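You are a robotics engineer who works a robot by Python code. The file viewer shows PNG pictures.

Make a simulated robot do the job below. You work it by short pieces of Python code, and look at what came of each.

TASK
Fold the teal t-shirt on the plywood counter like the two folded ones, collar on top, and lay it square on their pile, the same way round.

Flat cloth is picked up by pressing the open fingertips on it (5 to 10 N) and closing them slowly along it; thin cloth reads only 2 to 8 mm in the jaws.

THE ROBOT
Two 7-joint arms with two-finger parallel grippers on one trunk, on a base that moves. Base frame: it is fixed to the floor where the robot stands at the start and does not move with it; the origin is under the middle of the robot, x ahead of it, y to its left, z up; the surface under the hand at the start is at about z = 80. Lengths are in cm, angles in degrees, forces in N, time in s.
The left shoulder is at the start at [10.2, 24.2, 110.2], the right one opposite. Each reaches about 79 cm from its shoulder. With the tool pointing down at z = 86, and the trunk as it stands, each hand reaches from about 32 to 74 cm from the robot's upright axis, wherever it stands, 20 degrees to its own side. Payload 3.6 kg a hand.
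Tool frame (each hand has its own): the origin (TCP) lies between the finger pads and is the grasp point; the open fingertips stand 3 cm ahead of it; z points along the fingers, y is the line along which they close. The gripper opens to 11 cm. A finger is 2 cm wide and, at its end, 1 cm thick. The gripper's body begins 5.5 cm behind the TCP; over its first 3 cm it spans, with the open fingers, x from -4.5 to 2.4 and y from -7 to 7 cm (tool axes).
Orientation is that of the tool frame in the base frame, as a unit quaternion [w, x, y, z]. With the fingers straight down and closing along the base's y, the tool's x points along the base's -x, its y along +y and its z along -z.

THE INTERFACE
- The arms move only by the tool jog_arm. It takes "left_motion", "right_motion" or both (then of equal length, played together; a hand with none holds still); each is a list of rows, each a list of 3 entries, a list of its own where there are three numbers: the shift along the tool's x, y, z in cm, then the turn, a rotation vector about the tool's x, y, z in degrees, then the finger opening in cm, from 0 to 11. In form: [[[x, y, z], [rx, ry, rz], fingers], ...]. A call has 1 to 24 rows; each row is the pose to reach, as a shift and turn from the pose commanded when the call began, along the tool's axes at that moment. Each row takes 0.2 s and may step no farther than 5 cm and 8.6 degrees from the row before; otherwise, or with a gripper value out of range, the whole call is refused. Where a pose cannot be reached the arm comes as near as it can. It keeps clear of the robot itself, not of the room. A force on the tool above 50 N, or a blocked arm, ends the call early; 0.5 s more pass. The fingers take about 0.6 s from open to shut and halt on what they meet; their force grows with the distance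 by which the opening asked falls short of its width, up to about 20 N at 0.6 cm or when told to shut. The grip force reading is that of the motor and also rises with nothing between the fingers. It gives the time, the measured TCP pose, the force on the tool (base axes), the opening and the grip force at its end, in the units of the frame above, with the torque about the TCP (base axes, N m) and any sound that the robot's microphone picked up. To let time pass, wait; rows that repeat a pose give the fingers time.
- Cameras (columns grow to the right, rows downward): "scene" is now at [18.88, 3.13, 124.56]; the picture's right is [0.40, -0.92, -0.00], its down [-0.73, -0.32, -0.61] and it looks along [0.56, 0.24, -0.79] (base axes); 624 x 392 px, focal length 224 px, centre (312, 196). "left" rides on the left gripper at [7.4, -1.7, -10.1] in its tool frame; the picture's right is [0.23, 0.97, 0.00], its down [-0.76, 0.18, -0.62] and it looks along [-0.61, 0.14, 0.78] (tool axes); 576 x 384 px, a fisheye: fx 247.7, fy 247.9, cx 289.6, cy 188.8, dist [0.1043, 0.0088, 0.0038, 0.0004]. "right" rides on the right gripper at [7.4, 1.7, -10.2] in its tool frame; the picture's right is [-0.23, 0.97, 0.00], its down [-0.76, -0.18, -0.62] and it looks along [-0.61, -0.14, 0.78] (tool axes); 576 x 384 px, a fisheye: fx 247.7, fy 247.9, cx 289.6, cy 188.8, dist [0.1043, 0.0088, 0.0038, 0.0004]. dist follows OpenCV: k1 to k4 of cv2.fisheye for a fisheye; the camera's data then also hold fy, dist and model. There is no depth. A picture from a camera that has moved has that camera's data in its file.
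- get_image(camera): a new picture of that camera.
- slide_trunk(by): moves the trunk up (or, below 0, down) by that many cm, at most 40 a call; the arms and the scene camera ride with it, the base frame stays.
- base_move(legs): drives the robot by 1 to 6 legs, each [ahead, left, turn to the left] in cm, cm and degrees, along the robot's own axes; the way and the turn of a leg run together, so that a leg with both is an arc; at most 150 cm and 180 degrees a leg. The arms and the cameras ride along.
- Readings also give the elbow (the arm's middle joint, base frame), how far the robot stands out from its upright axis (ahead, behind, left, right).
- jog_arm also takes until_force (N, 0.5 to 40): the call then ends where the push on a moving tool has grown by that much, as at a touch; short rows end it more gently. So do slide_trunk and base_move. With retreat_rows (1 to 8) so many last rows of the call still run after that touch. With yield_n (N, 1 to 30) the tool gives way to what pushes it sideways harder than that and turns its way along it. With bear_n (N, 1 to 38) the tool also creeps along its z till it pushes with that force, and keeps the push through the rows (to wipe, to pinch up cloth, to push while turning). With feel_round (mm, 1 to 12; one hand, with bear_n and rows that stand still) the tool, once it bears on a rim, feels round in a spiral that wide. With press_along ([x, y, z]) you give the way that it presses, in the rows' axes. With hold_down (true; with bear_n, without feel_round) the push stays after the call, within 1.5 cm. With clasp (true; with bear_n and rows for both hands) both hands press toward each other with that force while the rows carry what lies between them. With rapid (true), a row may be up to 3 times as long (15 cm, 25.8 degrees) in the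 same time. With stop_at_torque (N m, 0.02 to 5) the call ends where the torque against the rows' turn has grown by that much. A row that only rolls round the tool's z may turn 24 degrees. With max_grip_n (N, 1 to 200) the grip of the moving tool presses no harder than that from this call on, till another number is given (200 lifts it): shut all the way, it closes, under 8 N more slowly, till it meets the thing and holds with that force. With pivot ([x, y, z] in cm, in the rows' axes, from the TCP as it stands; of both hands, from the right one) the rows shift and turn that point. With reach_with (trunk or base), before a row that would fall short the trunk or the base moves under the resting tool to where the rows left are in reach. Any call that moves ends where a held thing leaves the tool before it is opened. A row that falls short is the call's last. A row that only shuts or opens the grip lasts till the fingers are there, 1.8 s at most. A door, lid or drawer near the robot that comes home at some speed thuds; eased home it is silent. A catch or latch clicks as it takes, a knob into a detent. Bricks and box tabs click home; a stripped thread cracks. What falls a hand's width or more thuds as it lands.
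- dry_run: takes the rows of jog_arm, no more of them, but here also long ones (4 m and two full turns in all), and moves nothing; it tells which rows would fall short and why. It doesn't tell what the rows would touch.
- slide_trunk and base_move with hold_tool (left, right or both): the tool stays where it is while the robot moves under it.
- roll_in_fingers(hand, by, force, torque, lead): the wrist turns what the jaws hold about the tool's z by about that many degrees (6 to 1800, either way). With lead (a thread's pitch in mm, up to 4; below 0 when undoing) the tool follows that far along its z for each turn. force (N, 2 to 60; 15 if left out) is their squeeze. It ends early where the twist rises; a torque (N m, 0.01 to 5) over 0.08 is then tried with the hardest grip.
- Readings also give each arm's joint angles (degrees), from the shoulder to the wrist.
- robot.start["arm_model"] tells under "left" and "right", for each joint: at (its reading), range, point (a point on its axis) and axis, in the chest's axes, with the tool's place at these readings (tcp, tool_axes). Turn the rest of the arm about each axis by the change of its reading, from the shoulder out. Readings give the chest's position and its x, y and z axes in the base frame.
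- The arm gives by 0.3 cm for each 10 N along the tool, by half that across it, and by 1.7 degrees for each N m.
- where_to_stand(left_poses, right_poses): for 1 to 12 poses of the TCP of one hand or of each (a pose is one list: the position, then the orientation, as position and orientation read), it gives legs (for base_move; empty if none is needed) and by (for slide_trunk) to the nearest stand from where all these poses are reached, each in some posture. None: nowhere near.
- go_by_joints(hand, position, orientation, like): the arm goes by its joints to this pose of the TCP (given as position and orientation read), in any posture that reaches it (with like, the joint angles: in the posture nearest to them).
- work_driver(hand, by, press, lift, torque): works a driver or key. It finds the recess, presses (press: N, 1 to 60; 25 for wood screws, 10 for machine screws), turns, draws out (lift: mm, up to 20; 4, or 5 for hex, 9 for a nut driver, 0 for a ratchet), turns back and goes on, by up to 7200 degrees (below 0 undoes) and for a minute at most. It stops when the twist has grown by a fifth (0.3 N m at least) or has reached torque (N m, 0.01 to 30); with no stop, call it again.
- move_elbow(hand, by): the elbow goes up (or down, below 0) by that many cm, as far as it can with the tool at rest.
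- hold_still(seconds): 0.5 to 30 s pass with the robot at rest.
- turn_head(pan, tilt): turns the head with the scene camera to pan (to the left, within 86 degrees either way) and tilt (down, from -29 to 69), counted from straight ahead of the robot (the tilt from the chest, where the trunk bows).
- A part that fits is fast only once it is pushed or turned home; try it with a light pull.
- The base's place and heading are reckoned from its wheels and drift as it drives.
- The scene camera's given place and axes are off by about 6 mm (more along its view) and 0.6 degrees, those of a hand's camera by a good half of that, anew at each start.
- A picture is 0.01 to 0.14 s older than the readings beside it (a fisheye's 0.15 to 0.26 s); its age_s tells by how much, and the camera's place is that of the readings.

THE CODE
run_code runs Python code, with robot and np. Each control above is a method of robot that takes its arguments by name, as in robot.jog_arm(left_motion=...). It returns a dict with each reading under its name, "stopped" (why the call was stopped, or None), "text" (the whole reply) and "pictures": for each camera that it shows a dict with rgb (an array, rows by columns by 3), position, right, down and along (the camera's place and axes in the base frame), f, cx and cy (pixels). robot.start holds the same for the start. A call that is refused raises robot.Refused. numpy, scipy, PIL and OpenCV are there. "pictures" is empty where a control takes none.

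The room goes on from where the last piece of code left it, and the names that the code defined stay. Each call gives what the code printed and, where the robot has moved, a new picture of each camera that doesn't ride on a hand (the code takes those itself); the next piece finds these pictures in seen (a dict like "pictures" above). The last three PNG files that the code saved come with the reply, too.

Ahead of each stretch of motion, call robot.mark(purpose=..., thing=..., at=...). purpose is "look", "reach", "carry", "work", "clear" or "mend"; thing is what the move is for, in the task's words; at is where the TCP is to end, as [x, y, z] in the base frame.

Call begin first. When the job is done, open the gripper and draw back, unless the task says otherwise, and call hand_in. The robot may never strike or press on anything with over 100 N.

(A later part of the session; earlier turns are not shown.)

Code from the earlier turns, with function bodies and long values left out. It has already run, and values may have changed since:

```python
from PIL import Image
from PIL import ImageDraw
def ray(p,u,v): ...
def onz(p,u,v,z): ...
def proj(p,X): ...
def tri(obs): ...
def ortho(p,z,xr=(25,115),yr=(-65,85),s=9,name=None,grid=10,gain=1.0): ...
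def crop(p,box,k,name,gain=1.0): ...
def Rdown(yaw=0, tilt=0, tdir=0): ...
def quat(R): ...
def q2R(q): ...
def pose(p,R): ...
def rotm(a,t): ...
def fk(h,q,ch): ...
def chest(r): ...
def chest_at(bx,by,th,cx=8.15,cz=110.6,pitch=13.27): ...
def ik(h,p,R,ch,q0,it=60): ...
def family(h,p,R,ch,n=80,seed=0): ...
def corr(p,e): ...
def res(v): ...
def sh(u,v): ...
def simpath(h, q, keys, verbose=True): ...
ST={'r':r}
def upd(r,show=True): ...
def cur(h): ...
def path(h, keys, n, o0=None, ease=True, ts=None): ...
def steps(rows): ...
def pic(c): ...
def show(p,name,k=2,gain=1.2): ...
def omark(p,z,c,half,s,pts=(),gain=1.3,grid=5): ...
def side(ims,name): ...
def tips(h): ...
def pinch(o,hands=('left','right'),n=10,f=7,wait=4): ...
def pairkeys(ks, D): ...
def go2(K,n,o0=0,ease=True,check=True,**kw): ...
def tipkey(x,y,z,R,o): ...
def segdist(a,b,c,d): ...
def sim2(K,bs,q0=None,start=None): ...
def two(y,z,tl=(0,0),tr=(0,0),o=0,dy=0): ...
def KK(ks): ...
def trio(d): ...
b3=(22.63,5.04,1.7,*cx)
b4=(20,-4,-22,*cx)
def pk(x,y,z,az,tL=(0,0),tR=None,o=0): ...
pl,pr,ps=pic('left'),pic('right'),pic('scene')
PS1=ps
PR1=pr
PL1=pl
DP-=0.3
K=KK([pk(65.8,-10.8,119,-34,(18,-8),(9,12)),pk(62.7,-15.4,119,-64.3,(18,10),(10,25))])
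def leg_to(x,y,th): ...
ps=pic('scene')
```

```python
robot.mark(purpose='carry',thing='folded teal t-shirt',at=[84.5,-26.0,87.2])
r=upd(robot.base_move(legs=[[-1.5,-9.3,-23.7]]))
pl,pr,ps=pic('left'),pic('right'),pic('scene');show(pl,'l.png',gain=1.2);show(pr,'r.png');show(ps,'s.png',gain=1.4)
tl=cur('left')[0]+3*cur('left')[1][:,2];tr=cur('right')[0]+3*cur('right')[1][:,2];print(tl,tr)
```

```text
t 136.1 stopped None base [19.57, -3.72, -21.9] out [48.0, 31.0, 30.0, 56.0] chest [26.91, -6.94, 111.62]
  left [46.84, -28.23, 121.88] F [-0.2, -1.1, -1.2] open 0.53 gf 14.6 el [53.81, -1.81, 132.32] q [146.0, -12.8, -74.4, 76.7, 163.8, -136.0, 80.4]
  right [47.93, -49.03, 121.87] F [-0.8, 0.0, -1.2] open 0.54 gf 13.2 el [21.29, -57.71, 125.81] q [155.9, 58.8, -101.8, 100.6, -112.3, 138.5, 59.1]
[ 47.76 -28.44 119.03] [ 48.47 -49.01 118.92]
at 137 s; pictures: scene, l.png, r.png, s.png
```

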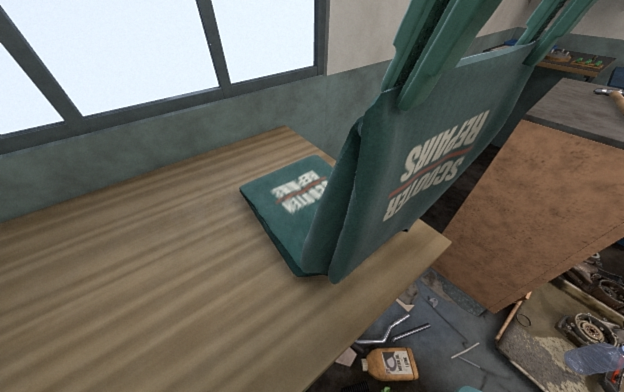

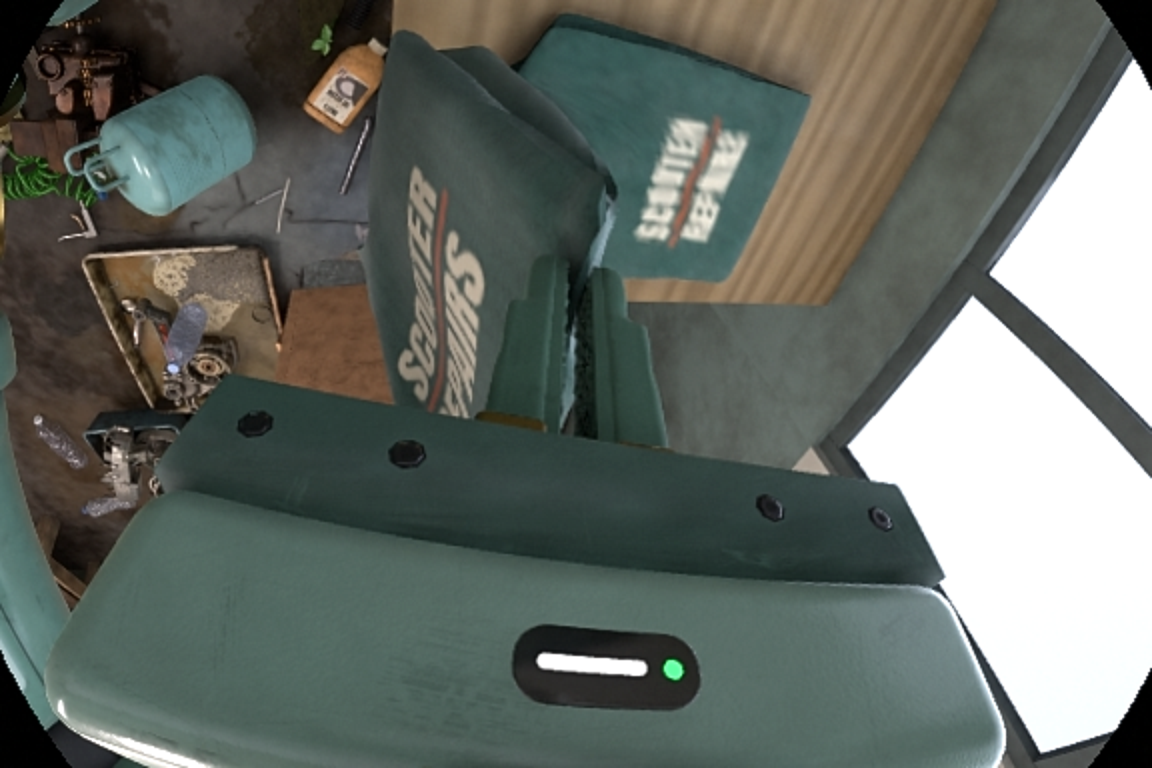

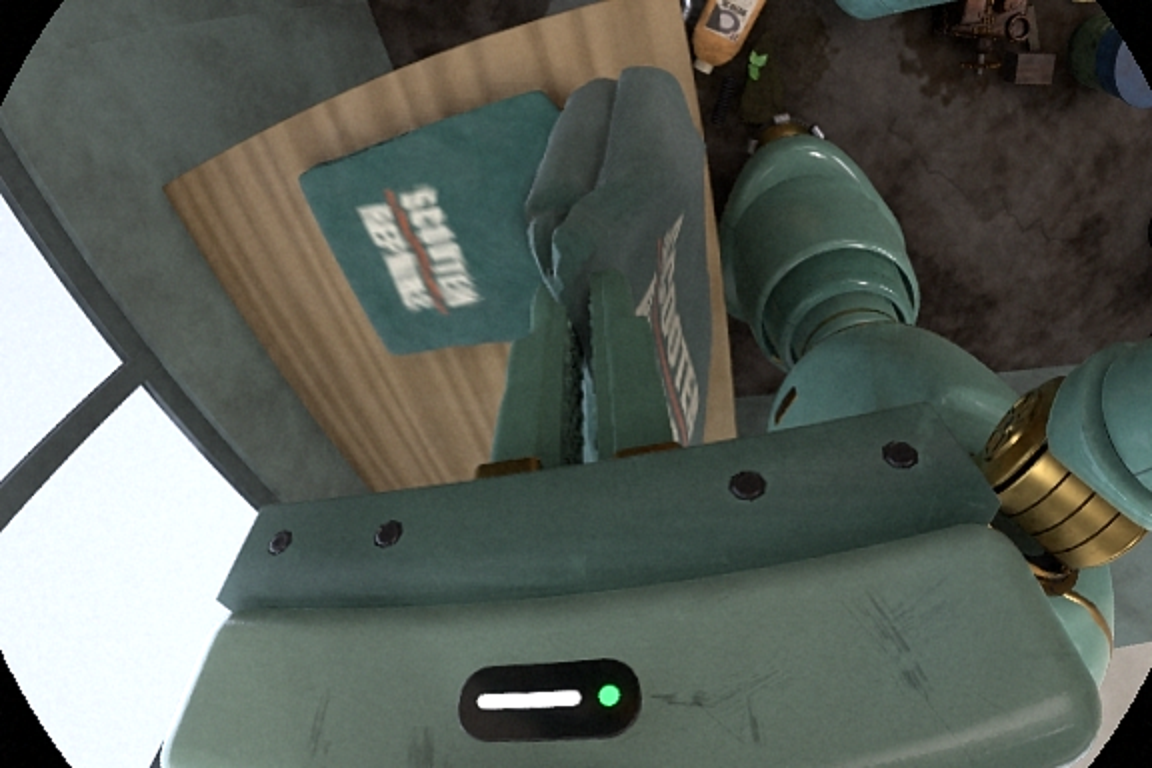

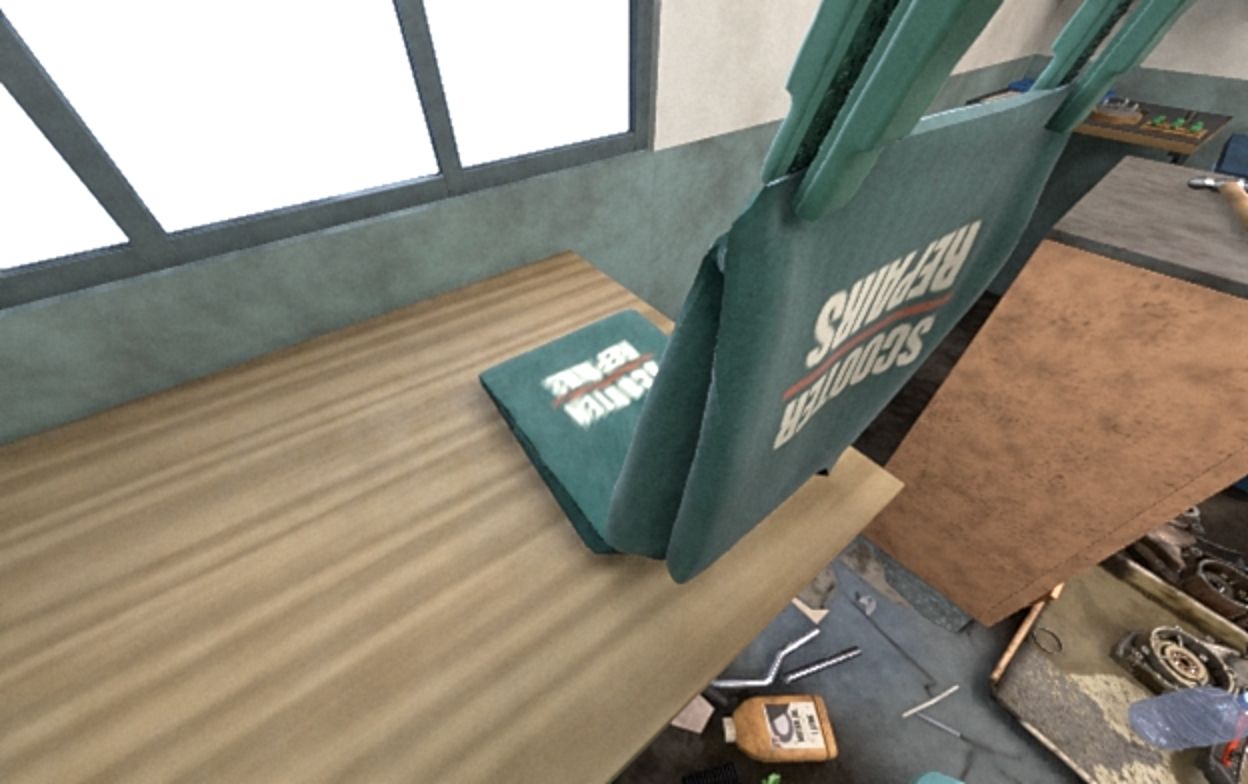

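```python
side([ortho(p,82.7,xr=(46,95),yr=(-58,-17),s=10,grid=5,gain=1.2) for p in (ps,pr,pl)],'a.png')
PB=(ps,pr,pl)
K=KK([pk(49,-38.4,115.6,-88,(18,-12),(10,1)),pk(52,-38.0,112.5,-88,(18,-10),(12,1)),pk(60,-37.5,107.5,-88,(20,-6),(17,2)),pk(70,-36.9,100.5,-88,(25,-2),(24,2)),pk(79,-36.4,93,-88,(30,2))])
robot.mark(purpose='carry',thing='folded teal t-shirt',at=[84.5,-26.0,87.2])
r=go2(K,24)
pl,pr,ps=pic('left'),pic('right'),pic('scene');show(ps,'s.png',gain=1.4)
side([show(pl,'x.png',k=1,gain=1.3),show(pr,'x.png',k=1,gain=1.3)],'l.png')
import os;os.remove('x.png')
```

```text
[(np.float64(2.1), np.float64(1.0)), (np.float64(2.1), np.float64(1.2))] every row is in reach
t 141.8 stopped None base [19.57, -3.72, -21.9] out [73.0, 31.0, 30.0, 45.0] chest [27.05, -6.8, 111.68]
  left [77.3, -25.99, 95.61] F [-0.3, -1.1, -1.2] open 0.53 gf 14.8 el [66.0, 2.2, 107.21] q [93.7, 2.7, -75.6, 75.6, 92.3, -126.9, 43.1]
  right [77.92, -46.71, 95.56] F [-0.6, 0.6, -0.5] open 0.54 gf 13.5 el [40.19, -53.69, 112.0] q [104.1, 33.0, -91.1, 74.0, -118.6, 72.6, 89.2]
at 142 s; pictures: scene, a.png, s.png, l.png
```

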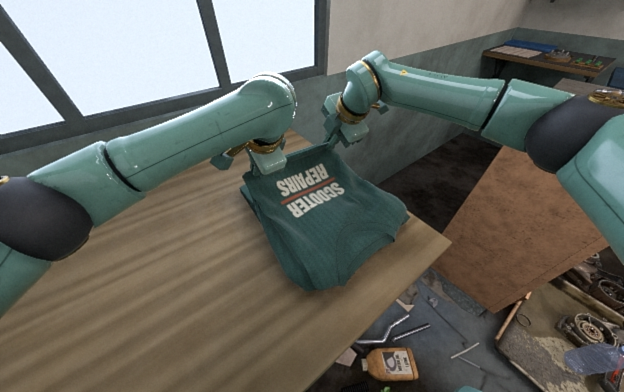

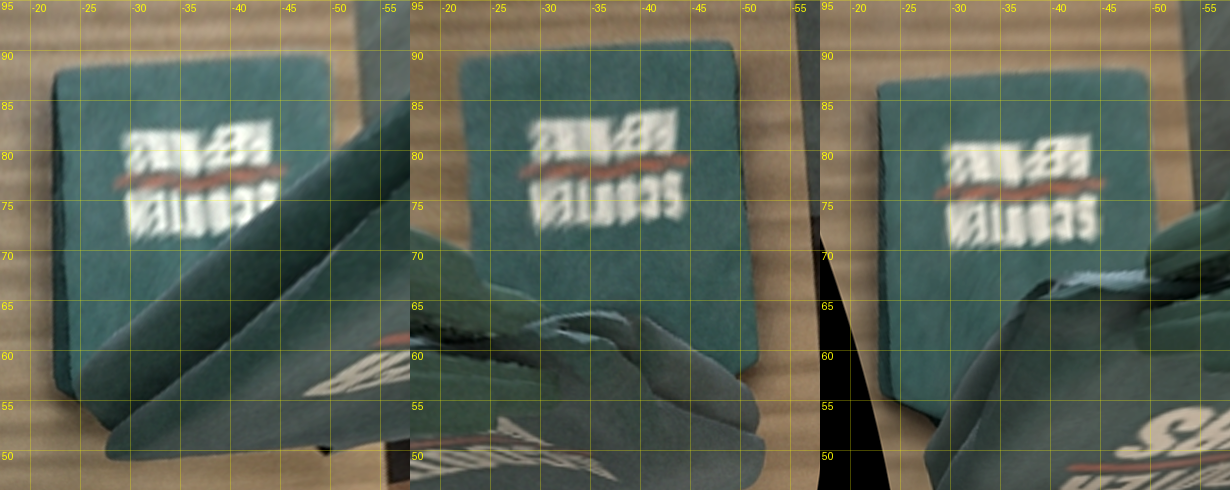

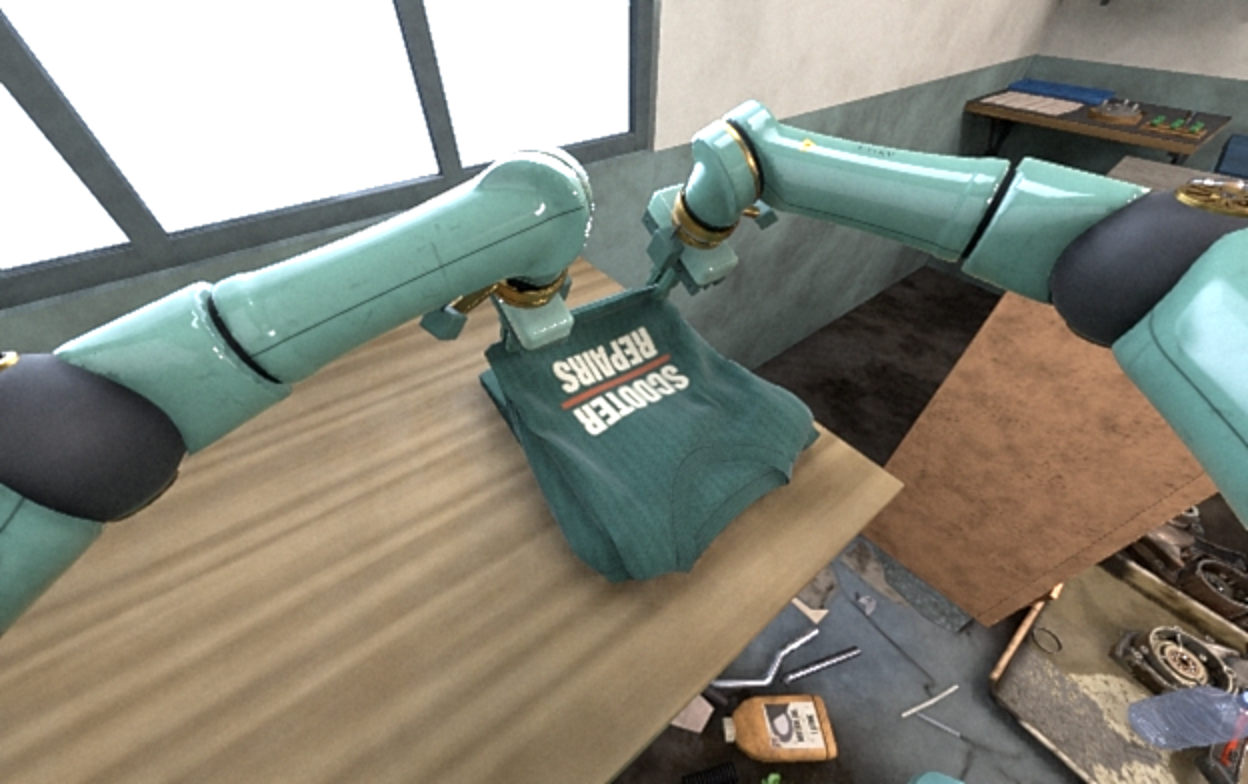

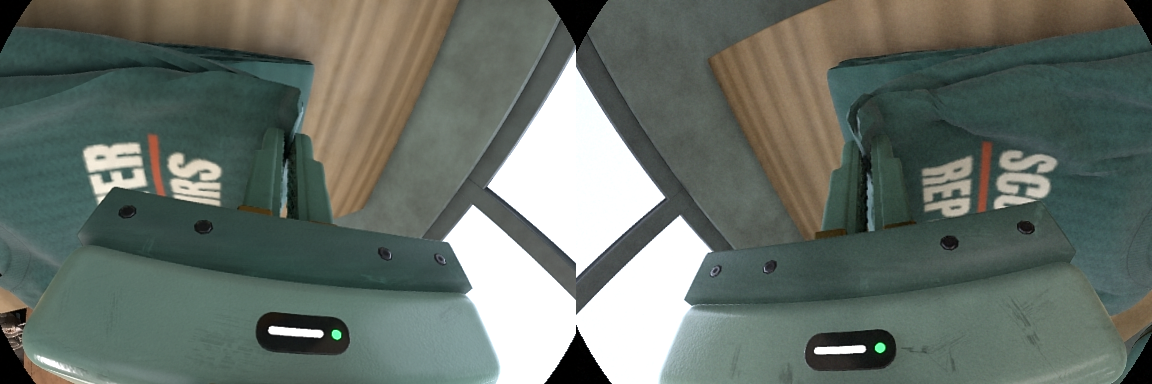

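```python
PILE=[(88.0,-22.7),(89.3,-49.8),(57.7,-52.2),(53.5,-45.0),(54.3,-37.8),(52.4,-30.4),(56.2,-24.3)]
def over(p,z,s=10,gain=1.3):
    im=ortho(p,z,xr=(42,95),yr=(-60,-16),s=s,grid=5,gain=gain);d=ImageDraw.Draw(im)
    q=[((-16-y)*s,(95-x)*s) for x,y in PILE];d.line(q+q[:1],fill=(255,0,0));return im
side([over(p,83.5) for p in (ps,pl,pr)],'a.png')
side([show(pl,'l.png',k=2,gain=1.4)],'l.png');show(pr,'r.png',gain=1.4)
```

```text
at 142 s; pictures: a.png, l.png, r.png
```

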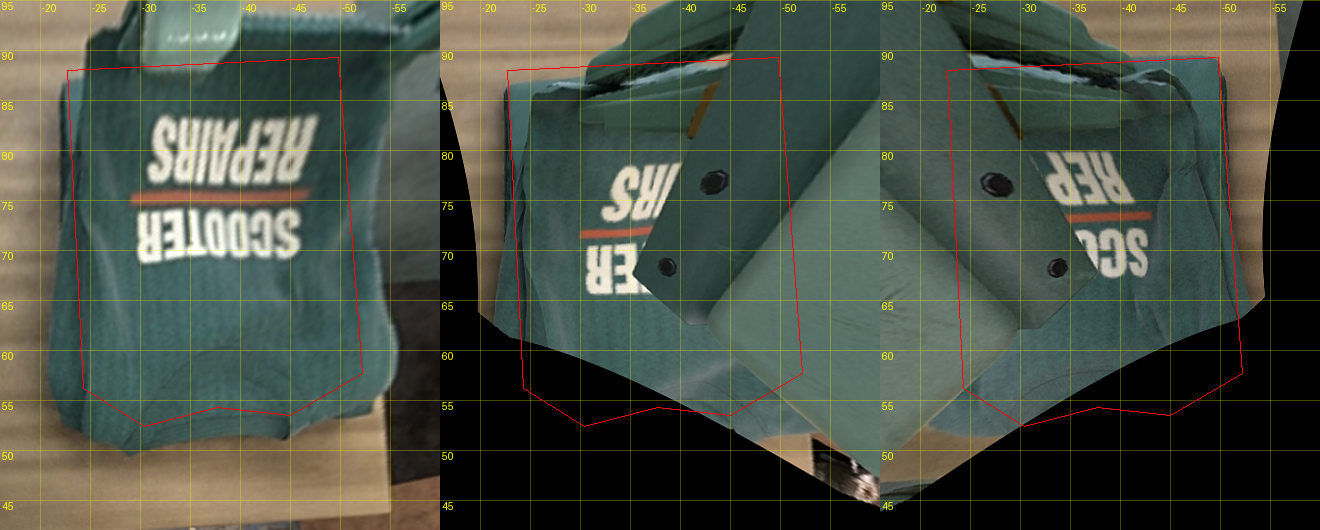

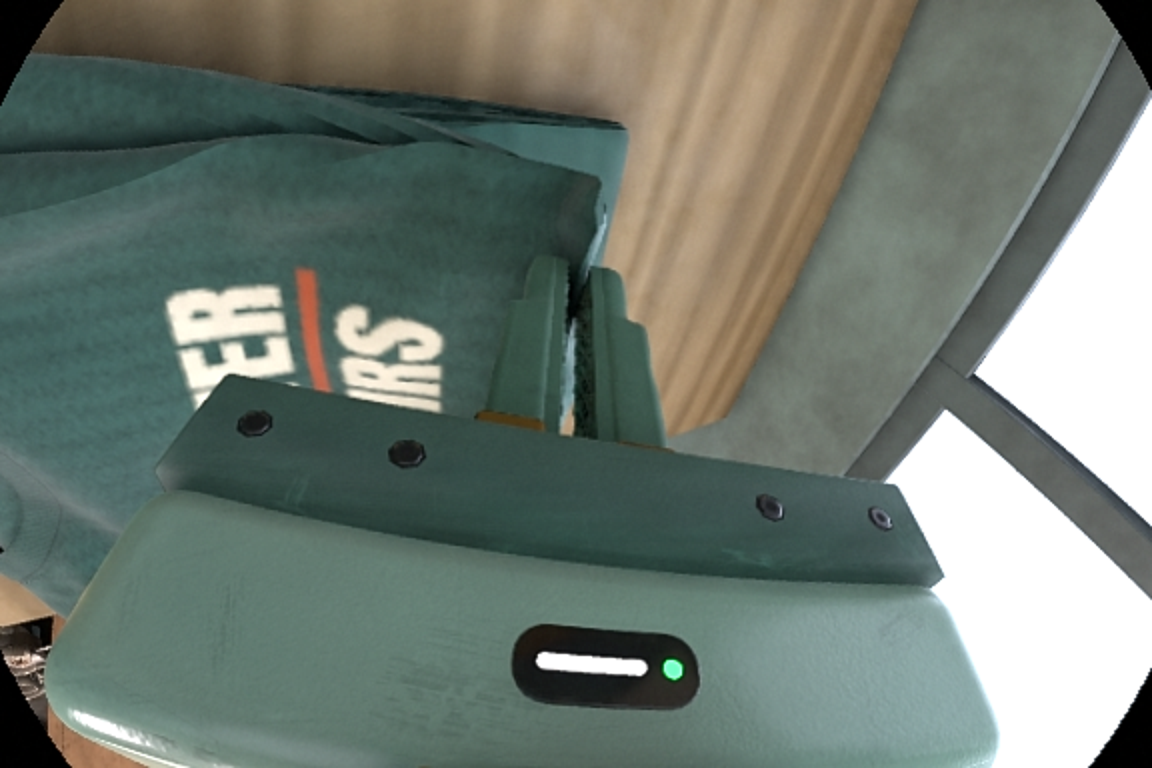

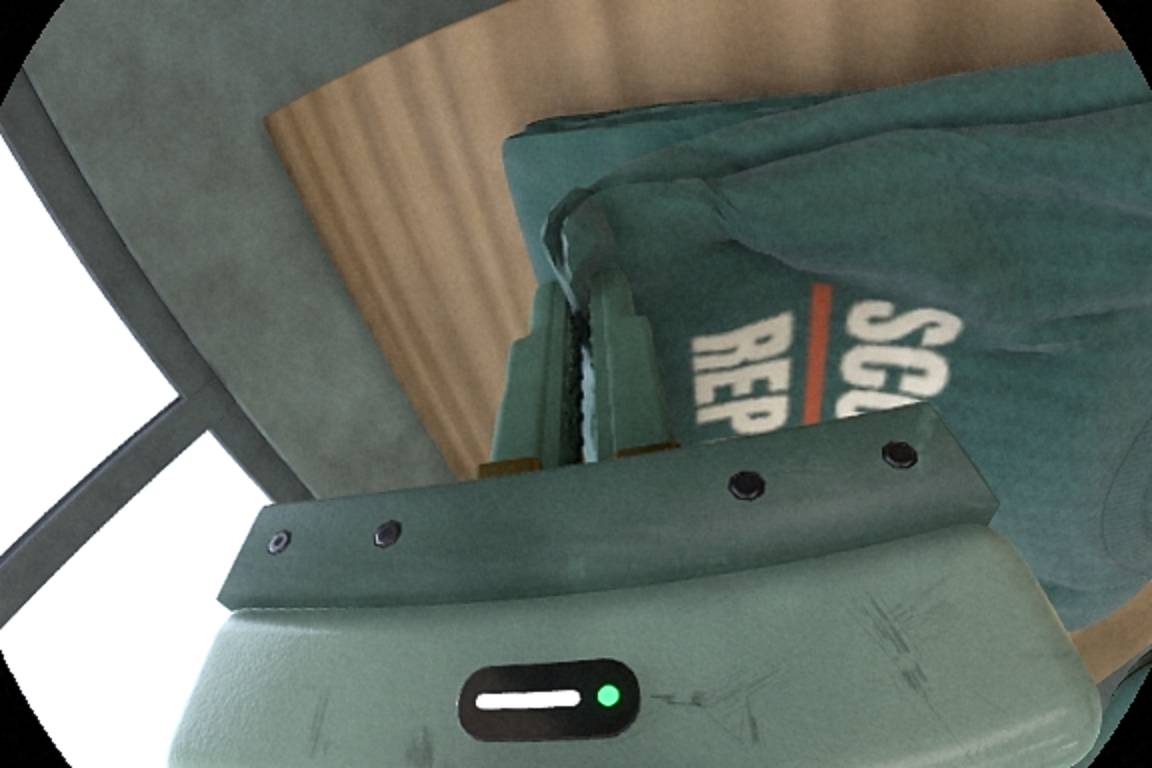

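```python
K=KK([pk(84.2,-36.3,88,-87.7,(34,2)),pk(87.0,-36.2,84.9,-87.5,(37,0))])
robot.mark(purpose='carry',thing='folded teal t-shirt',at=[float(v) for v in K['left'][-1][0]])
r=go2(K,10)
pl,pr,ps=pic('left'),pic('right'),pic('scene')
side([over(p,83.5) for p in (ps,pl,pr)],'a.png');show(pl,'l.png',gain=1.4);show(pr,'r.png',gain=1.4)
```

```text
[(np.float64(1.4), np.float64(1.1)), (np.float64(1.4), np.float64(1.1))] every row is in reach
t 144.8 stopped None base [19.55, -3.72, -21.9] out [80.0, 31.0, 30.0, 38.0] chest [26.71, -6.7, 111.73]
  left [84.38, -25.89, 87.68] F [-3.8, -0.9, 5.3] open 0.54 gf 14.4 el [65.01, 1.79, 103.4] q [87.0, 1.4, -80.1, 60.4, 66.5, -101.1, 25.2]
  right [85.35, -46.52, 88.01] F [-7.4, 0.6, 13.2] open 0.5 gf 12.6 el [45.29, -47.48, 106.41] q [92.9, 18.1, -86.9, 47.5, -118.1, 55.0, 84.0]
at 145 s; pictures: scene, a.png, l.png, r.png
```

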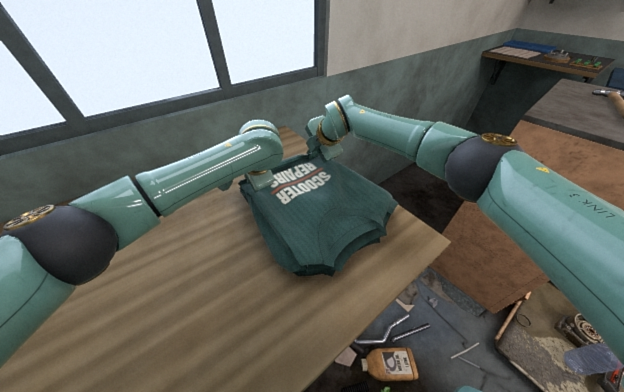

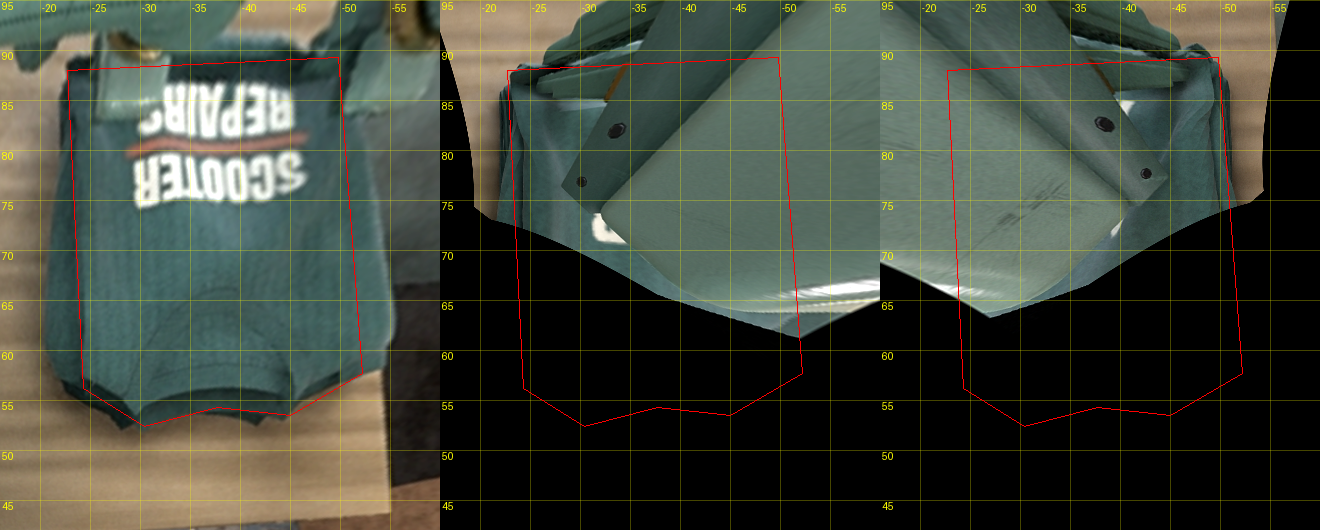

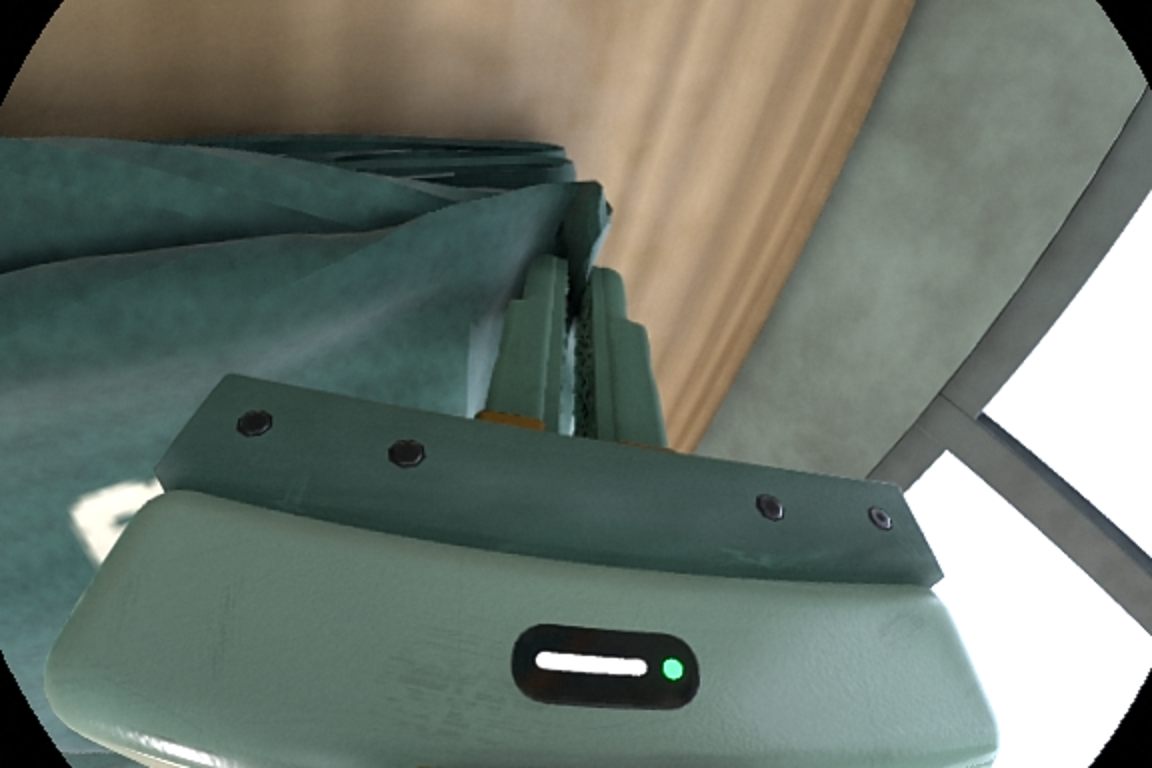

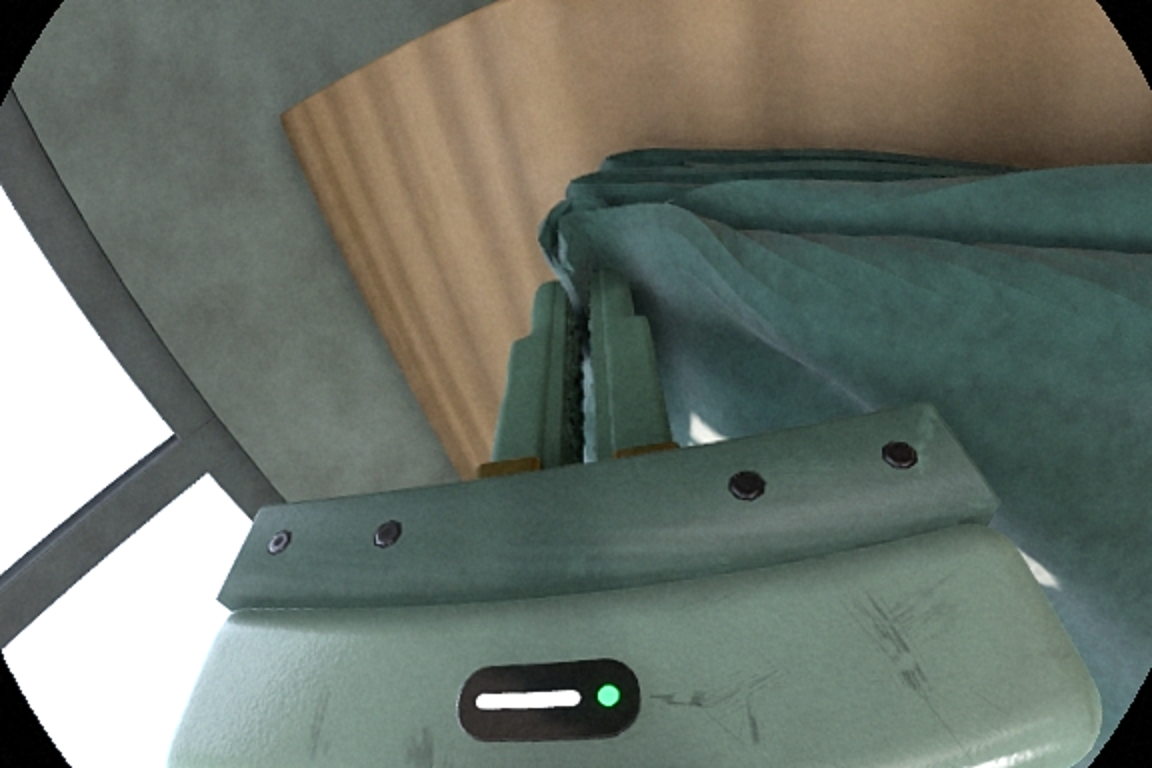

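```python
K=KK([pk(87.0,-36.2,86.2,-87.5,(35,0),o=0),pk(87.3,-36.2,87.0,-87.5,(35,0),o=2.8),pk(86.5,-36.2,92,-87.5,(33,0),o=3)])
K['left']+=[tipkey(66,-24,99,Rdown(-88,8,0),3)];K['right']+=[tipkey(67,-52,99,Rdown(92,8,0),3)]
robot.mark(purpose='clear',thing='folded teal t-shirt',at=[float(v) for v in K['left'][-1][0]])
r=go2(K,20,ts=[0,4,10,16,34])
pl,pr,ps=pic('left'),pic('right'),pic('scene')
side([over(p,84) for p in (ps,pl,pr)],'a.png');show(pl,'l.png',gain=1.4);show(pr,'r.png',gain=1.4)
```

```text
[(np.float64(3.0), np.float64(2.9)), (np.float64(3.1), np.float64(2.9))] every row is in reach
t 150.0 stopped None base [19.57, -3.72, -21.9] out [67.0, 31.0, 31.0, 50.0] chest [27.04, -6.82, 111.68]
  left [66.01, -23.96, 101.55] F [0.0, 0.0, -0.4] open 2.86 gf 0.1 el [67.01, 4.0, 113.7] q [105.8, 6.3, -77.3, 87.3, 133.7, -132.8, 62.2]
  right [67.05, -52.07, 101.39] F [-0.3, -0.3, -0.2] open 3.08 gf 0.0 el [35.9, -56.1, 117.9] q [118.8, 41.1, -99.9, 77.2, -112.8, 104.1, 69.0]
at 150 s; pictures: scene, a.png, l.png, r.png
```

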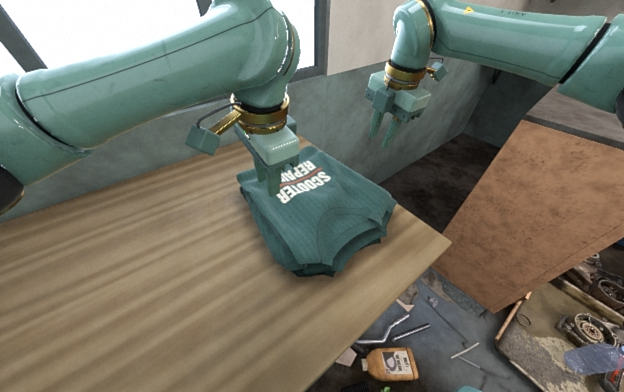

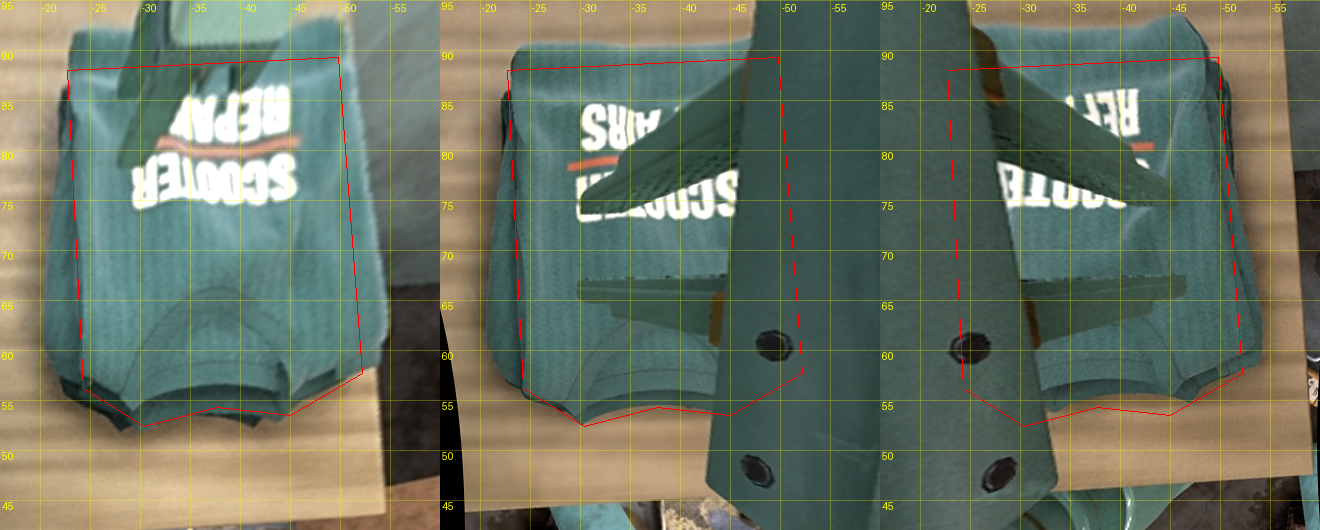

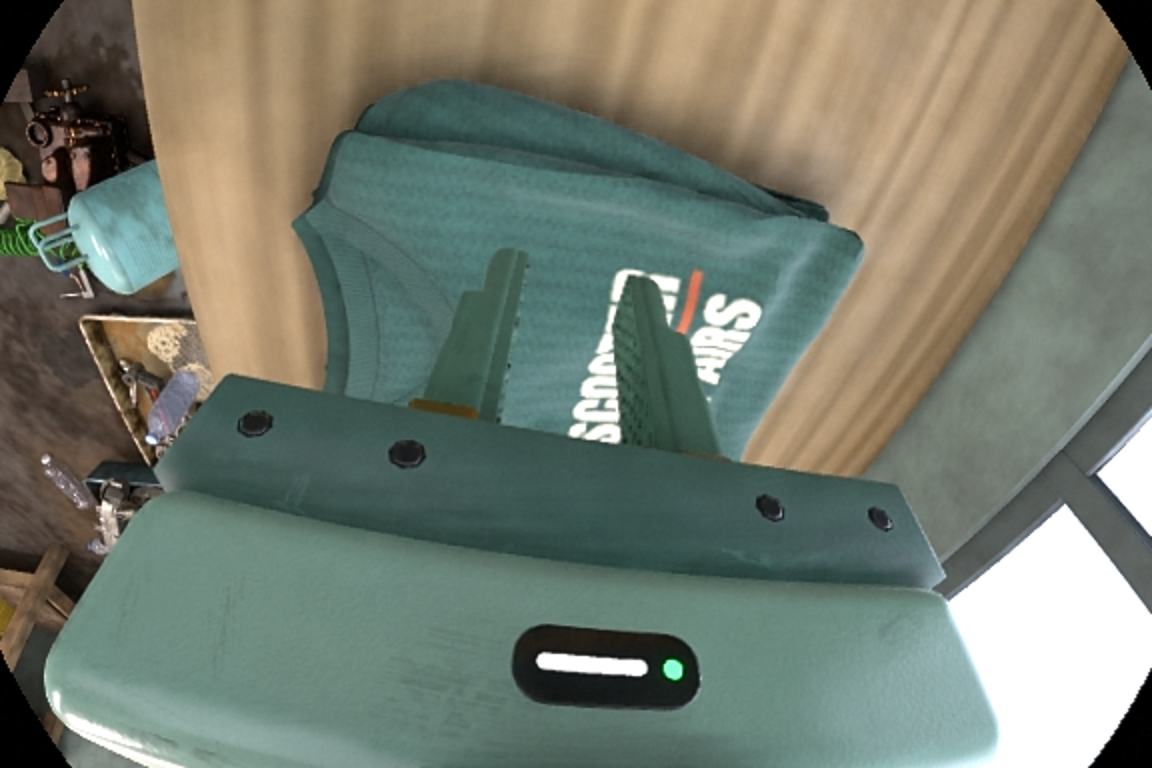

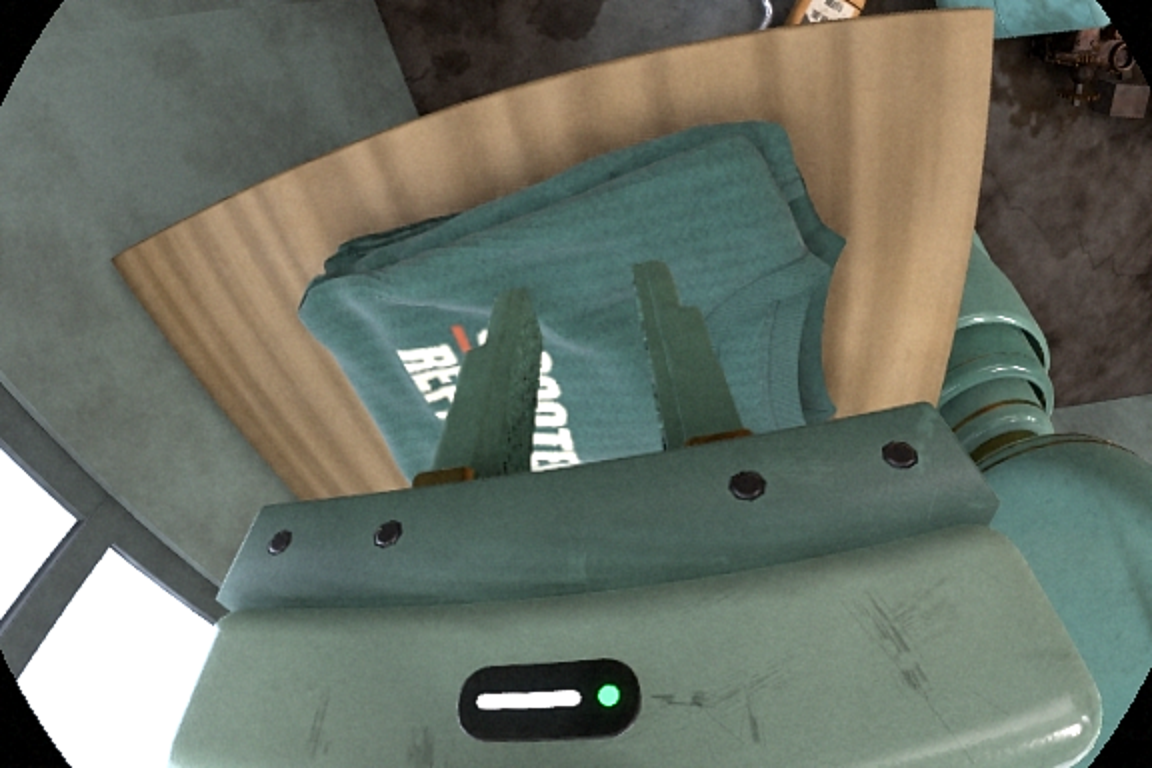

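```python
PF=(ps,pl,pr)
crop(ps,(250,170,410,290),7,'a.png',1.9)
crop(pl,(130,25,300,200),6,'l.png',1.9)
crop(pr,(300,45,440,215),6,'r.png',1.7)
```

```text
at 150 s; pictures: a.png, l.png, r.png
```

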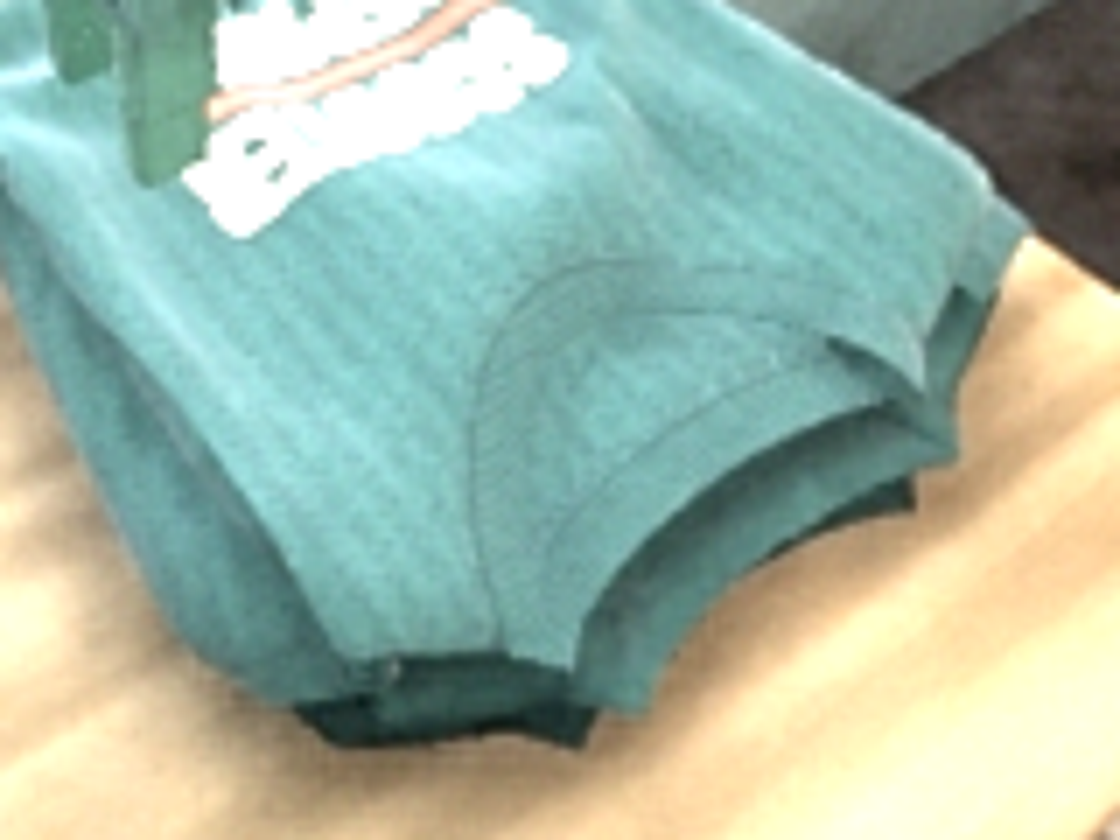

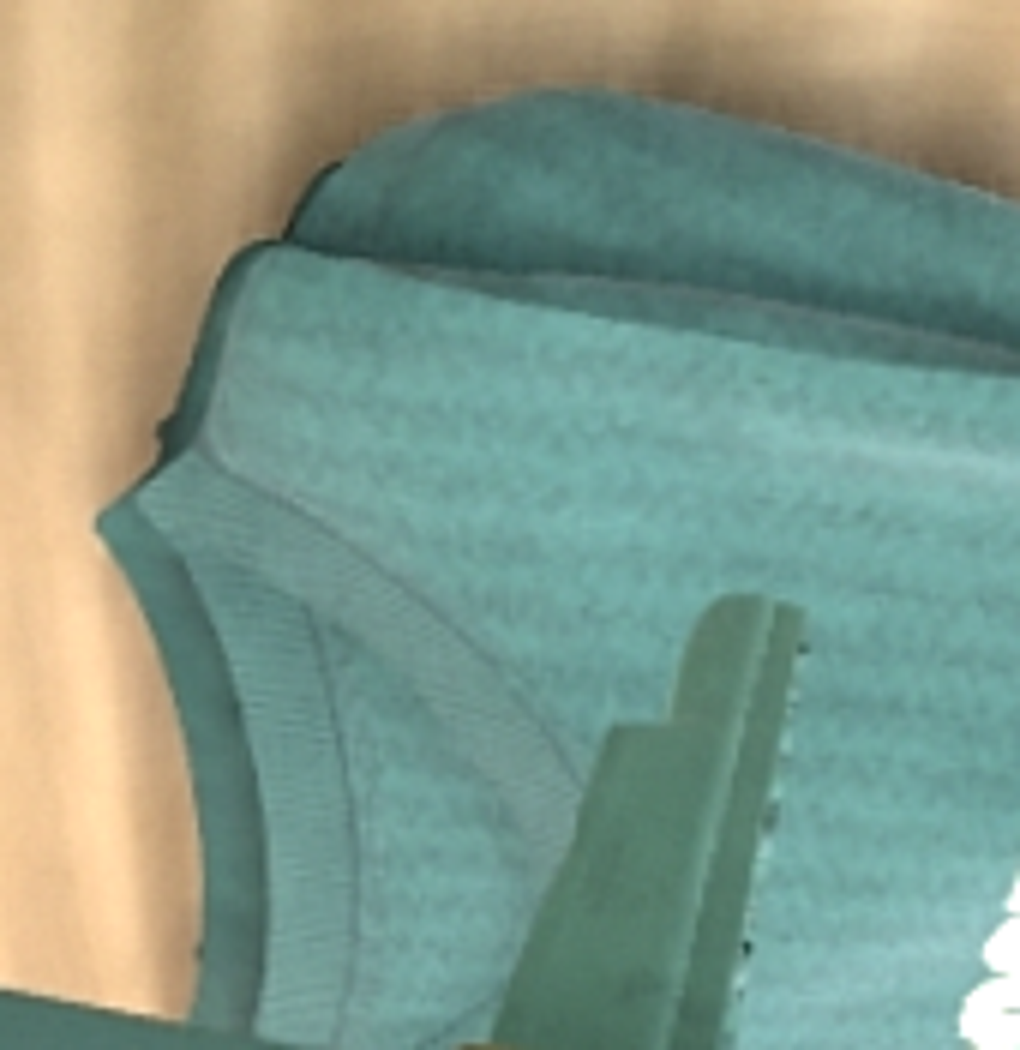

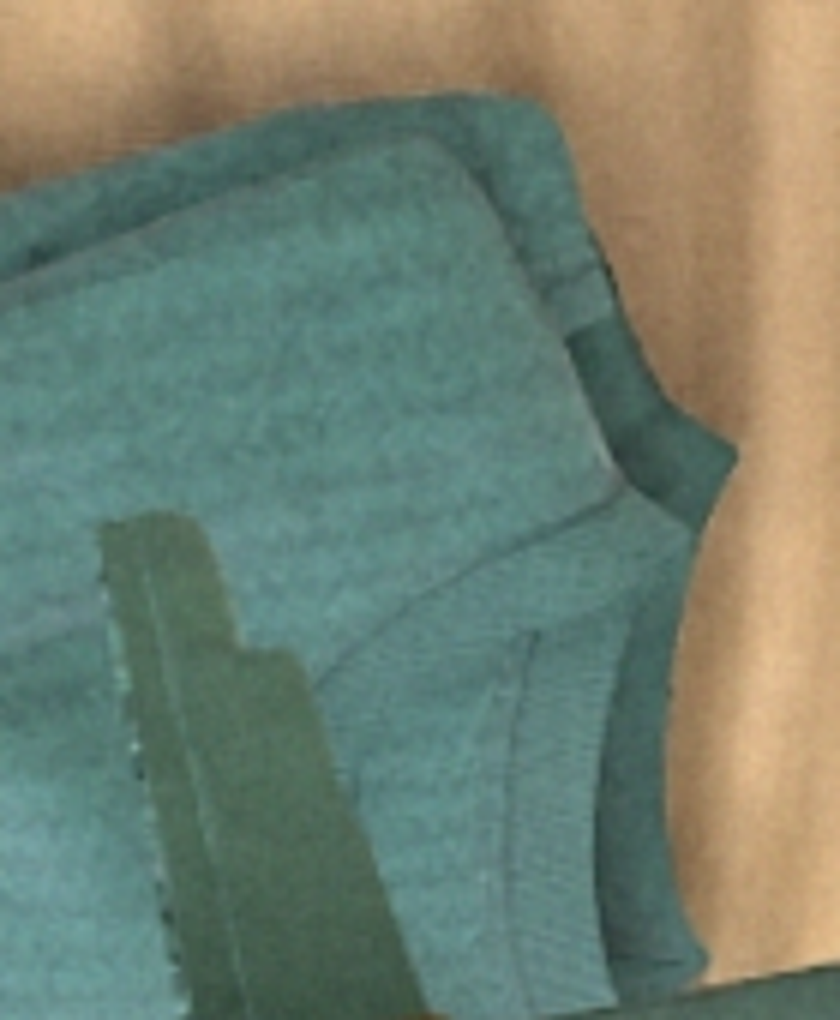

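```python
S=lambda u,v:(PF[0],250+u/7,170+v/7);Lc=lambda u,v:(PF[1],130+u/6,25+v/6);Rc=lambda u,v:(PF[2],300+u/6,45+v/6)
for n_,o in {'top L shoulder':[S(345,655),Lc(265,247)],'top L neck':[S(570,672),Lc(135,495)],'pile L neck':[S(648,712),Lc(97,523)],'pile L neck2':[S(648,712),Lc(97,523),Rc(708,965)],
 'top R neck':[S(922,392),Rc(693,538)],'pile R neck':[S(957,460),Rc(738,457)],'R flap corner':[S(990,300),Rc(615,313)],'R crease end':[S(1030,237),Rc(548,105)],'top R shoulder':[S(985,170),Rc(440,140)],
 'L crease end':[S(185,645),Lc(545,90)]}.items(): print(n_,tri(o))
```

```text
top L shoulder (array([ 56.55, -23.49,  86.56]), [array([ 0.3, -0.3]), array([ 0.1, -0.8])])
top L neck (array([ 53.63, -29.11,  84.41]), [array([ 0.4, -0.5]), array([ 0. , -1.1])])
pile L neck (array([ 52.12, -30.88,  82.41]), [array([ 0.1, -0.1]), array([ 0. , -0.2])])
pile L neck2 (array([ 52.38, -31.05,  81.88]), [array([-0.3, -0.3]), array([ 3.5, -0.4]), array([3.2, 0.2])])
top R neck (array([ 55.4 , -45.  ,  83.83]), [array([-0.2, -0.1]), array([ 0.4, -0.2])])
pile R neck (array([ 53.75, -45.63,  81.45]), [array([-0.5, -0.1]), array([ 0.7, -0.4])])
R flap corner (array([ 57.08, -49.91,  83.81]), [array([-0.9, -0.3]), array([ 1.6, -1. ])])
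R crease end (array([ 58.38, -53.73,  83.58]), [array([-0.4, -0.1]), array([ 0.7, -0.5])])
top R shoulder (array([ 60.68, -53.56,  85.16]), [array([0.3, 0.1]), array([-0.7,  0.5])])
L crease end (array([ 60.53, -20.55,  84.14]), [array([ 0.9, -0.6]), array([ 0.4, -2. ])])
at 150 s; pictures: none, as the robot has not moved
```

```python
K={'left':[tipkey(57,-22,94,Rdown(-50,28,-10),3),tipkey(51.5,-22,87,Rdown(-15,50,-15),3)]}
robot.mark(purpose='mend',thing='folded teal t-shirt',at=[float(v) for v in K['left'][-1][0]])
r=go2(K,17,o0=3)
pl,ps=pic('left'),pic('scene');show(pl,'l.png',gain=1.5)
Image.fromarray(np.clip(pl['rgb']*1.7,0,255).astype(np.uint8)).crop((150,40,400,200)).rotate(180).resize((1250,800),Image.BICUBIC).save('a.png')
```

```text
[(np.float64(1.8), np.float64(6.1))] left hand would fall short: row 12, 13, 14, 15, 16, 17 (row 12: the arm would meet the robot's body; short by 0.6 cm and 2.0 degrees; the last pose is in reach with the trunk moved by 15.0 cm; with reach_with the robot looks for a place from which the rows are in reach)
at 150 s; pictures: scene, l.png, a.png
```

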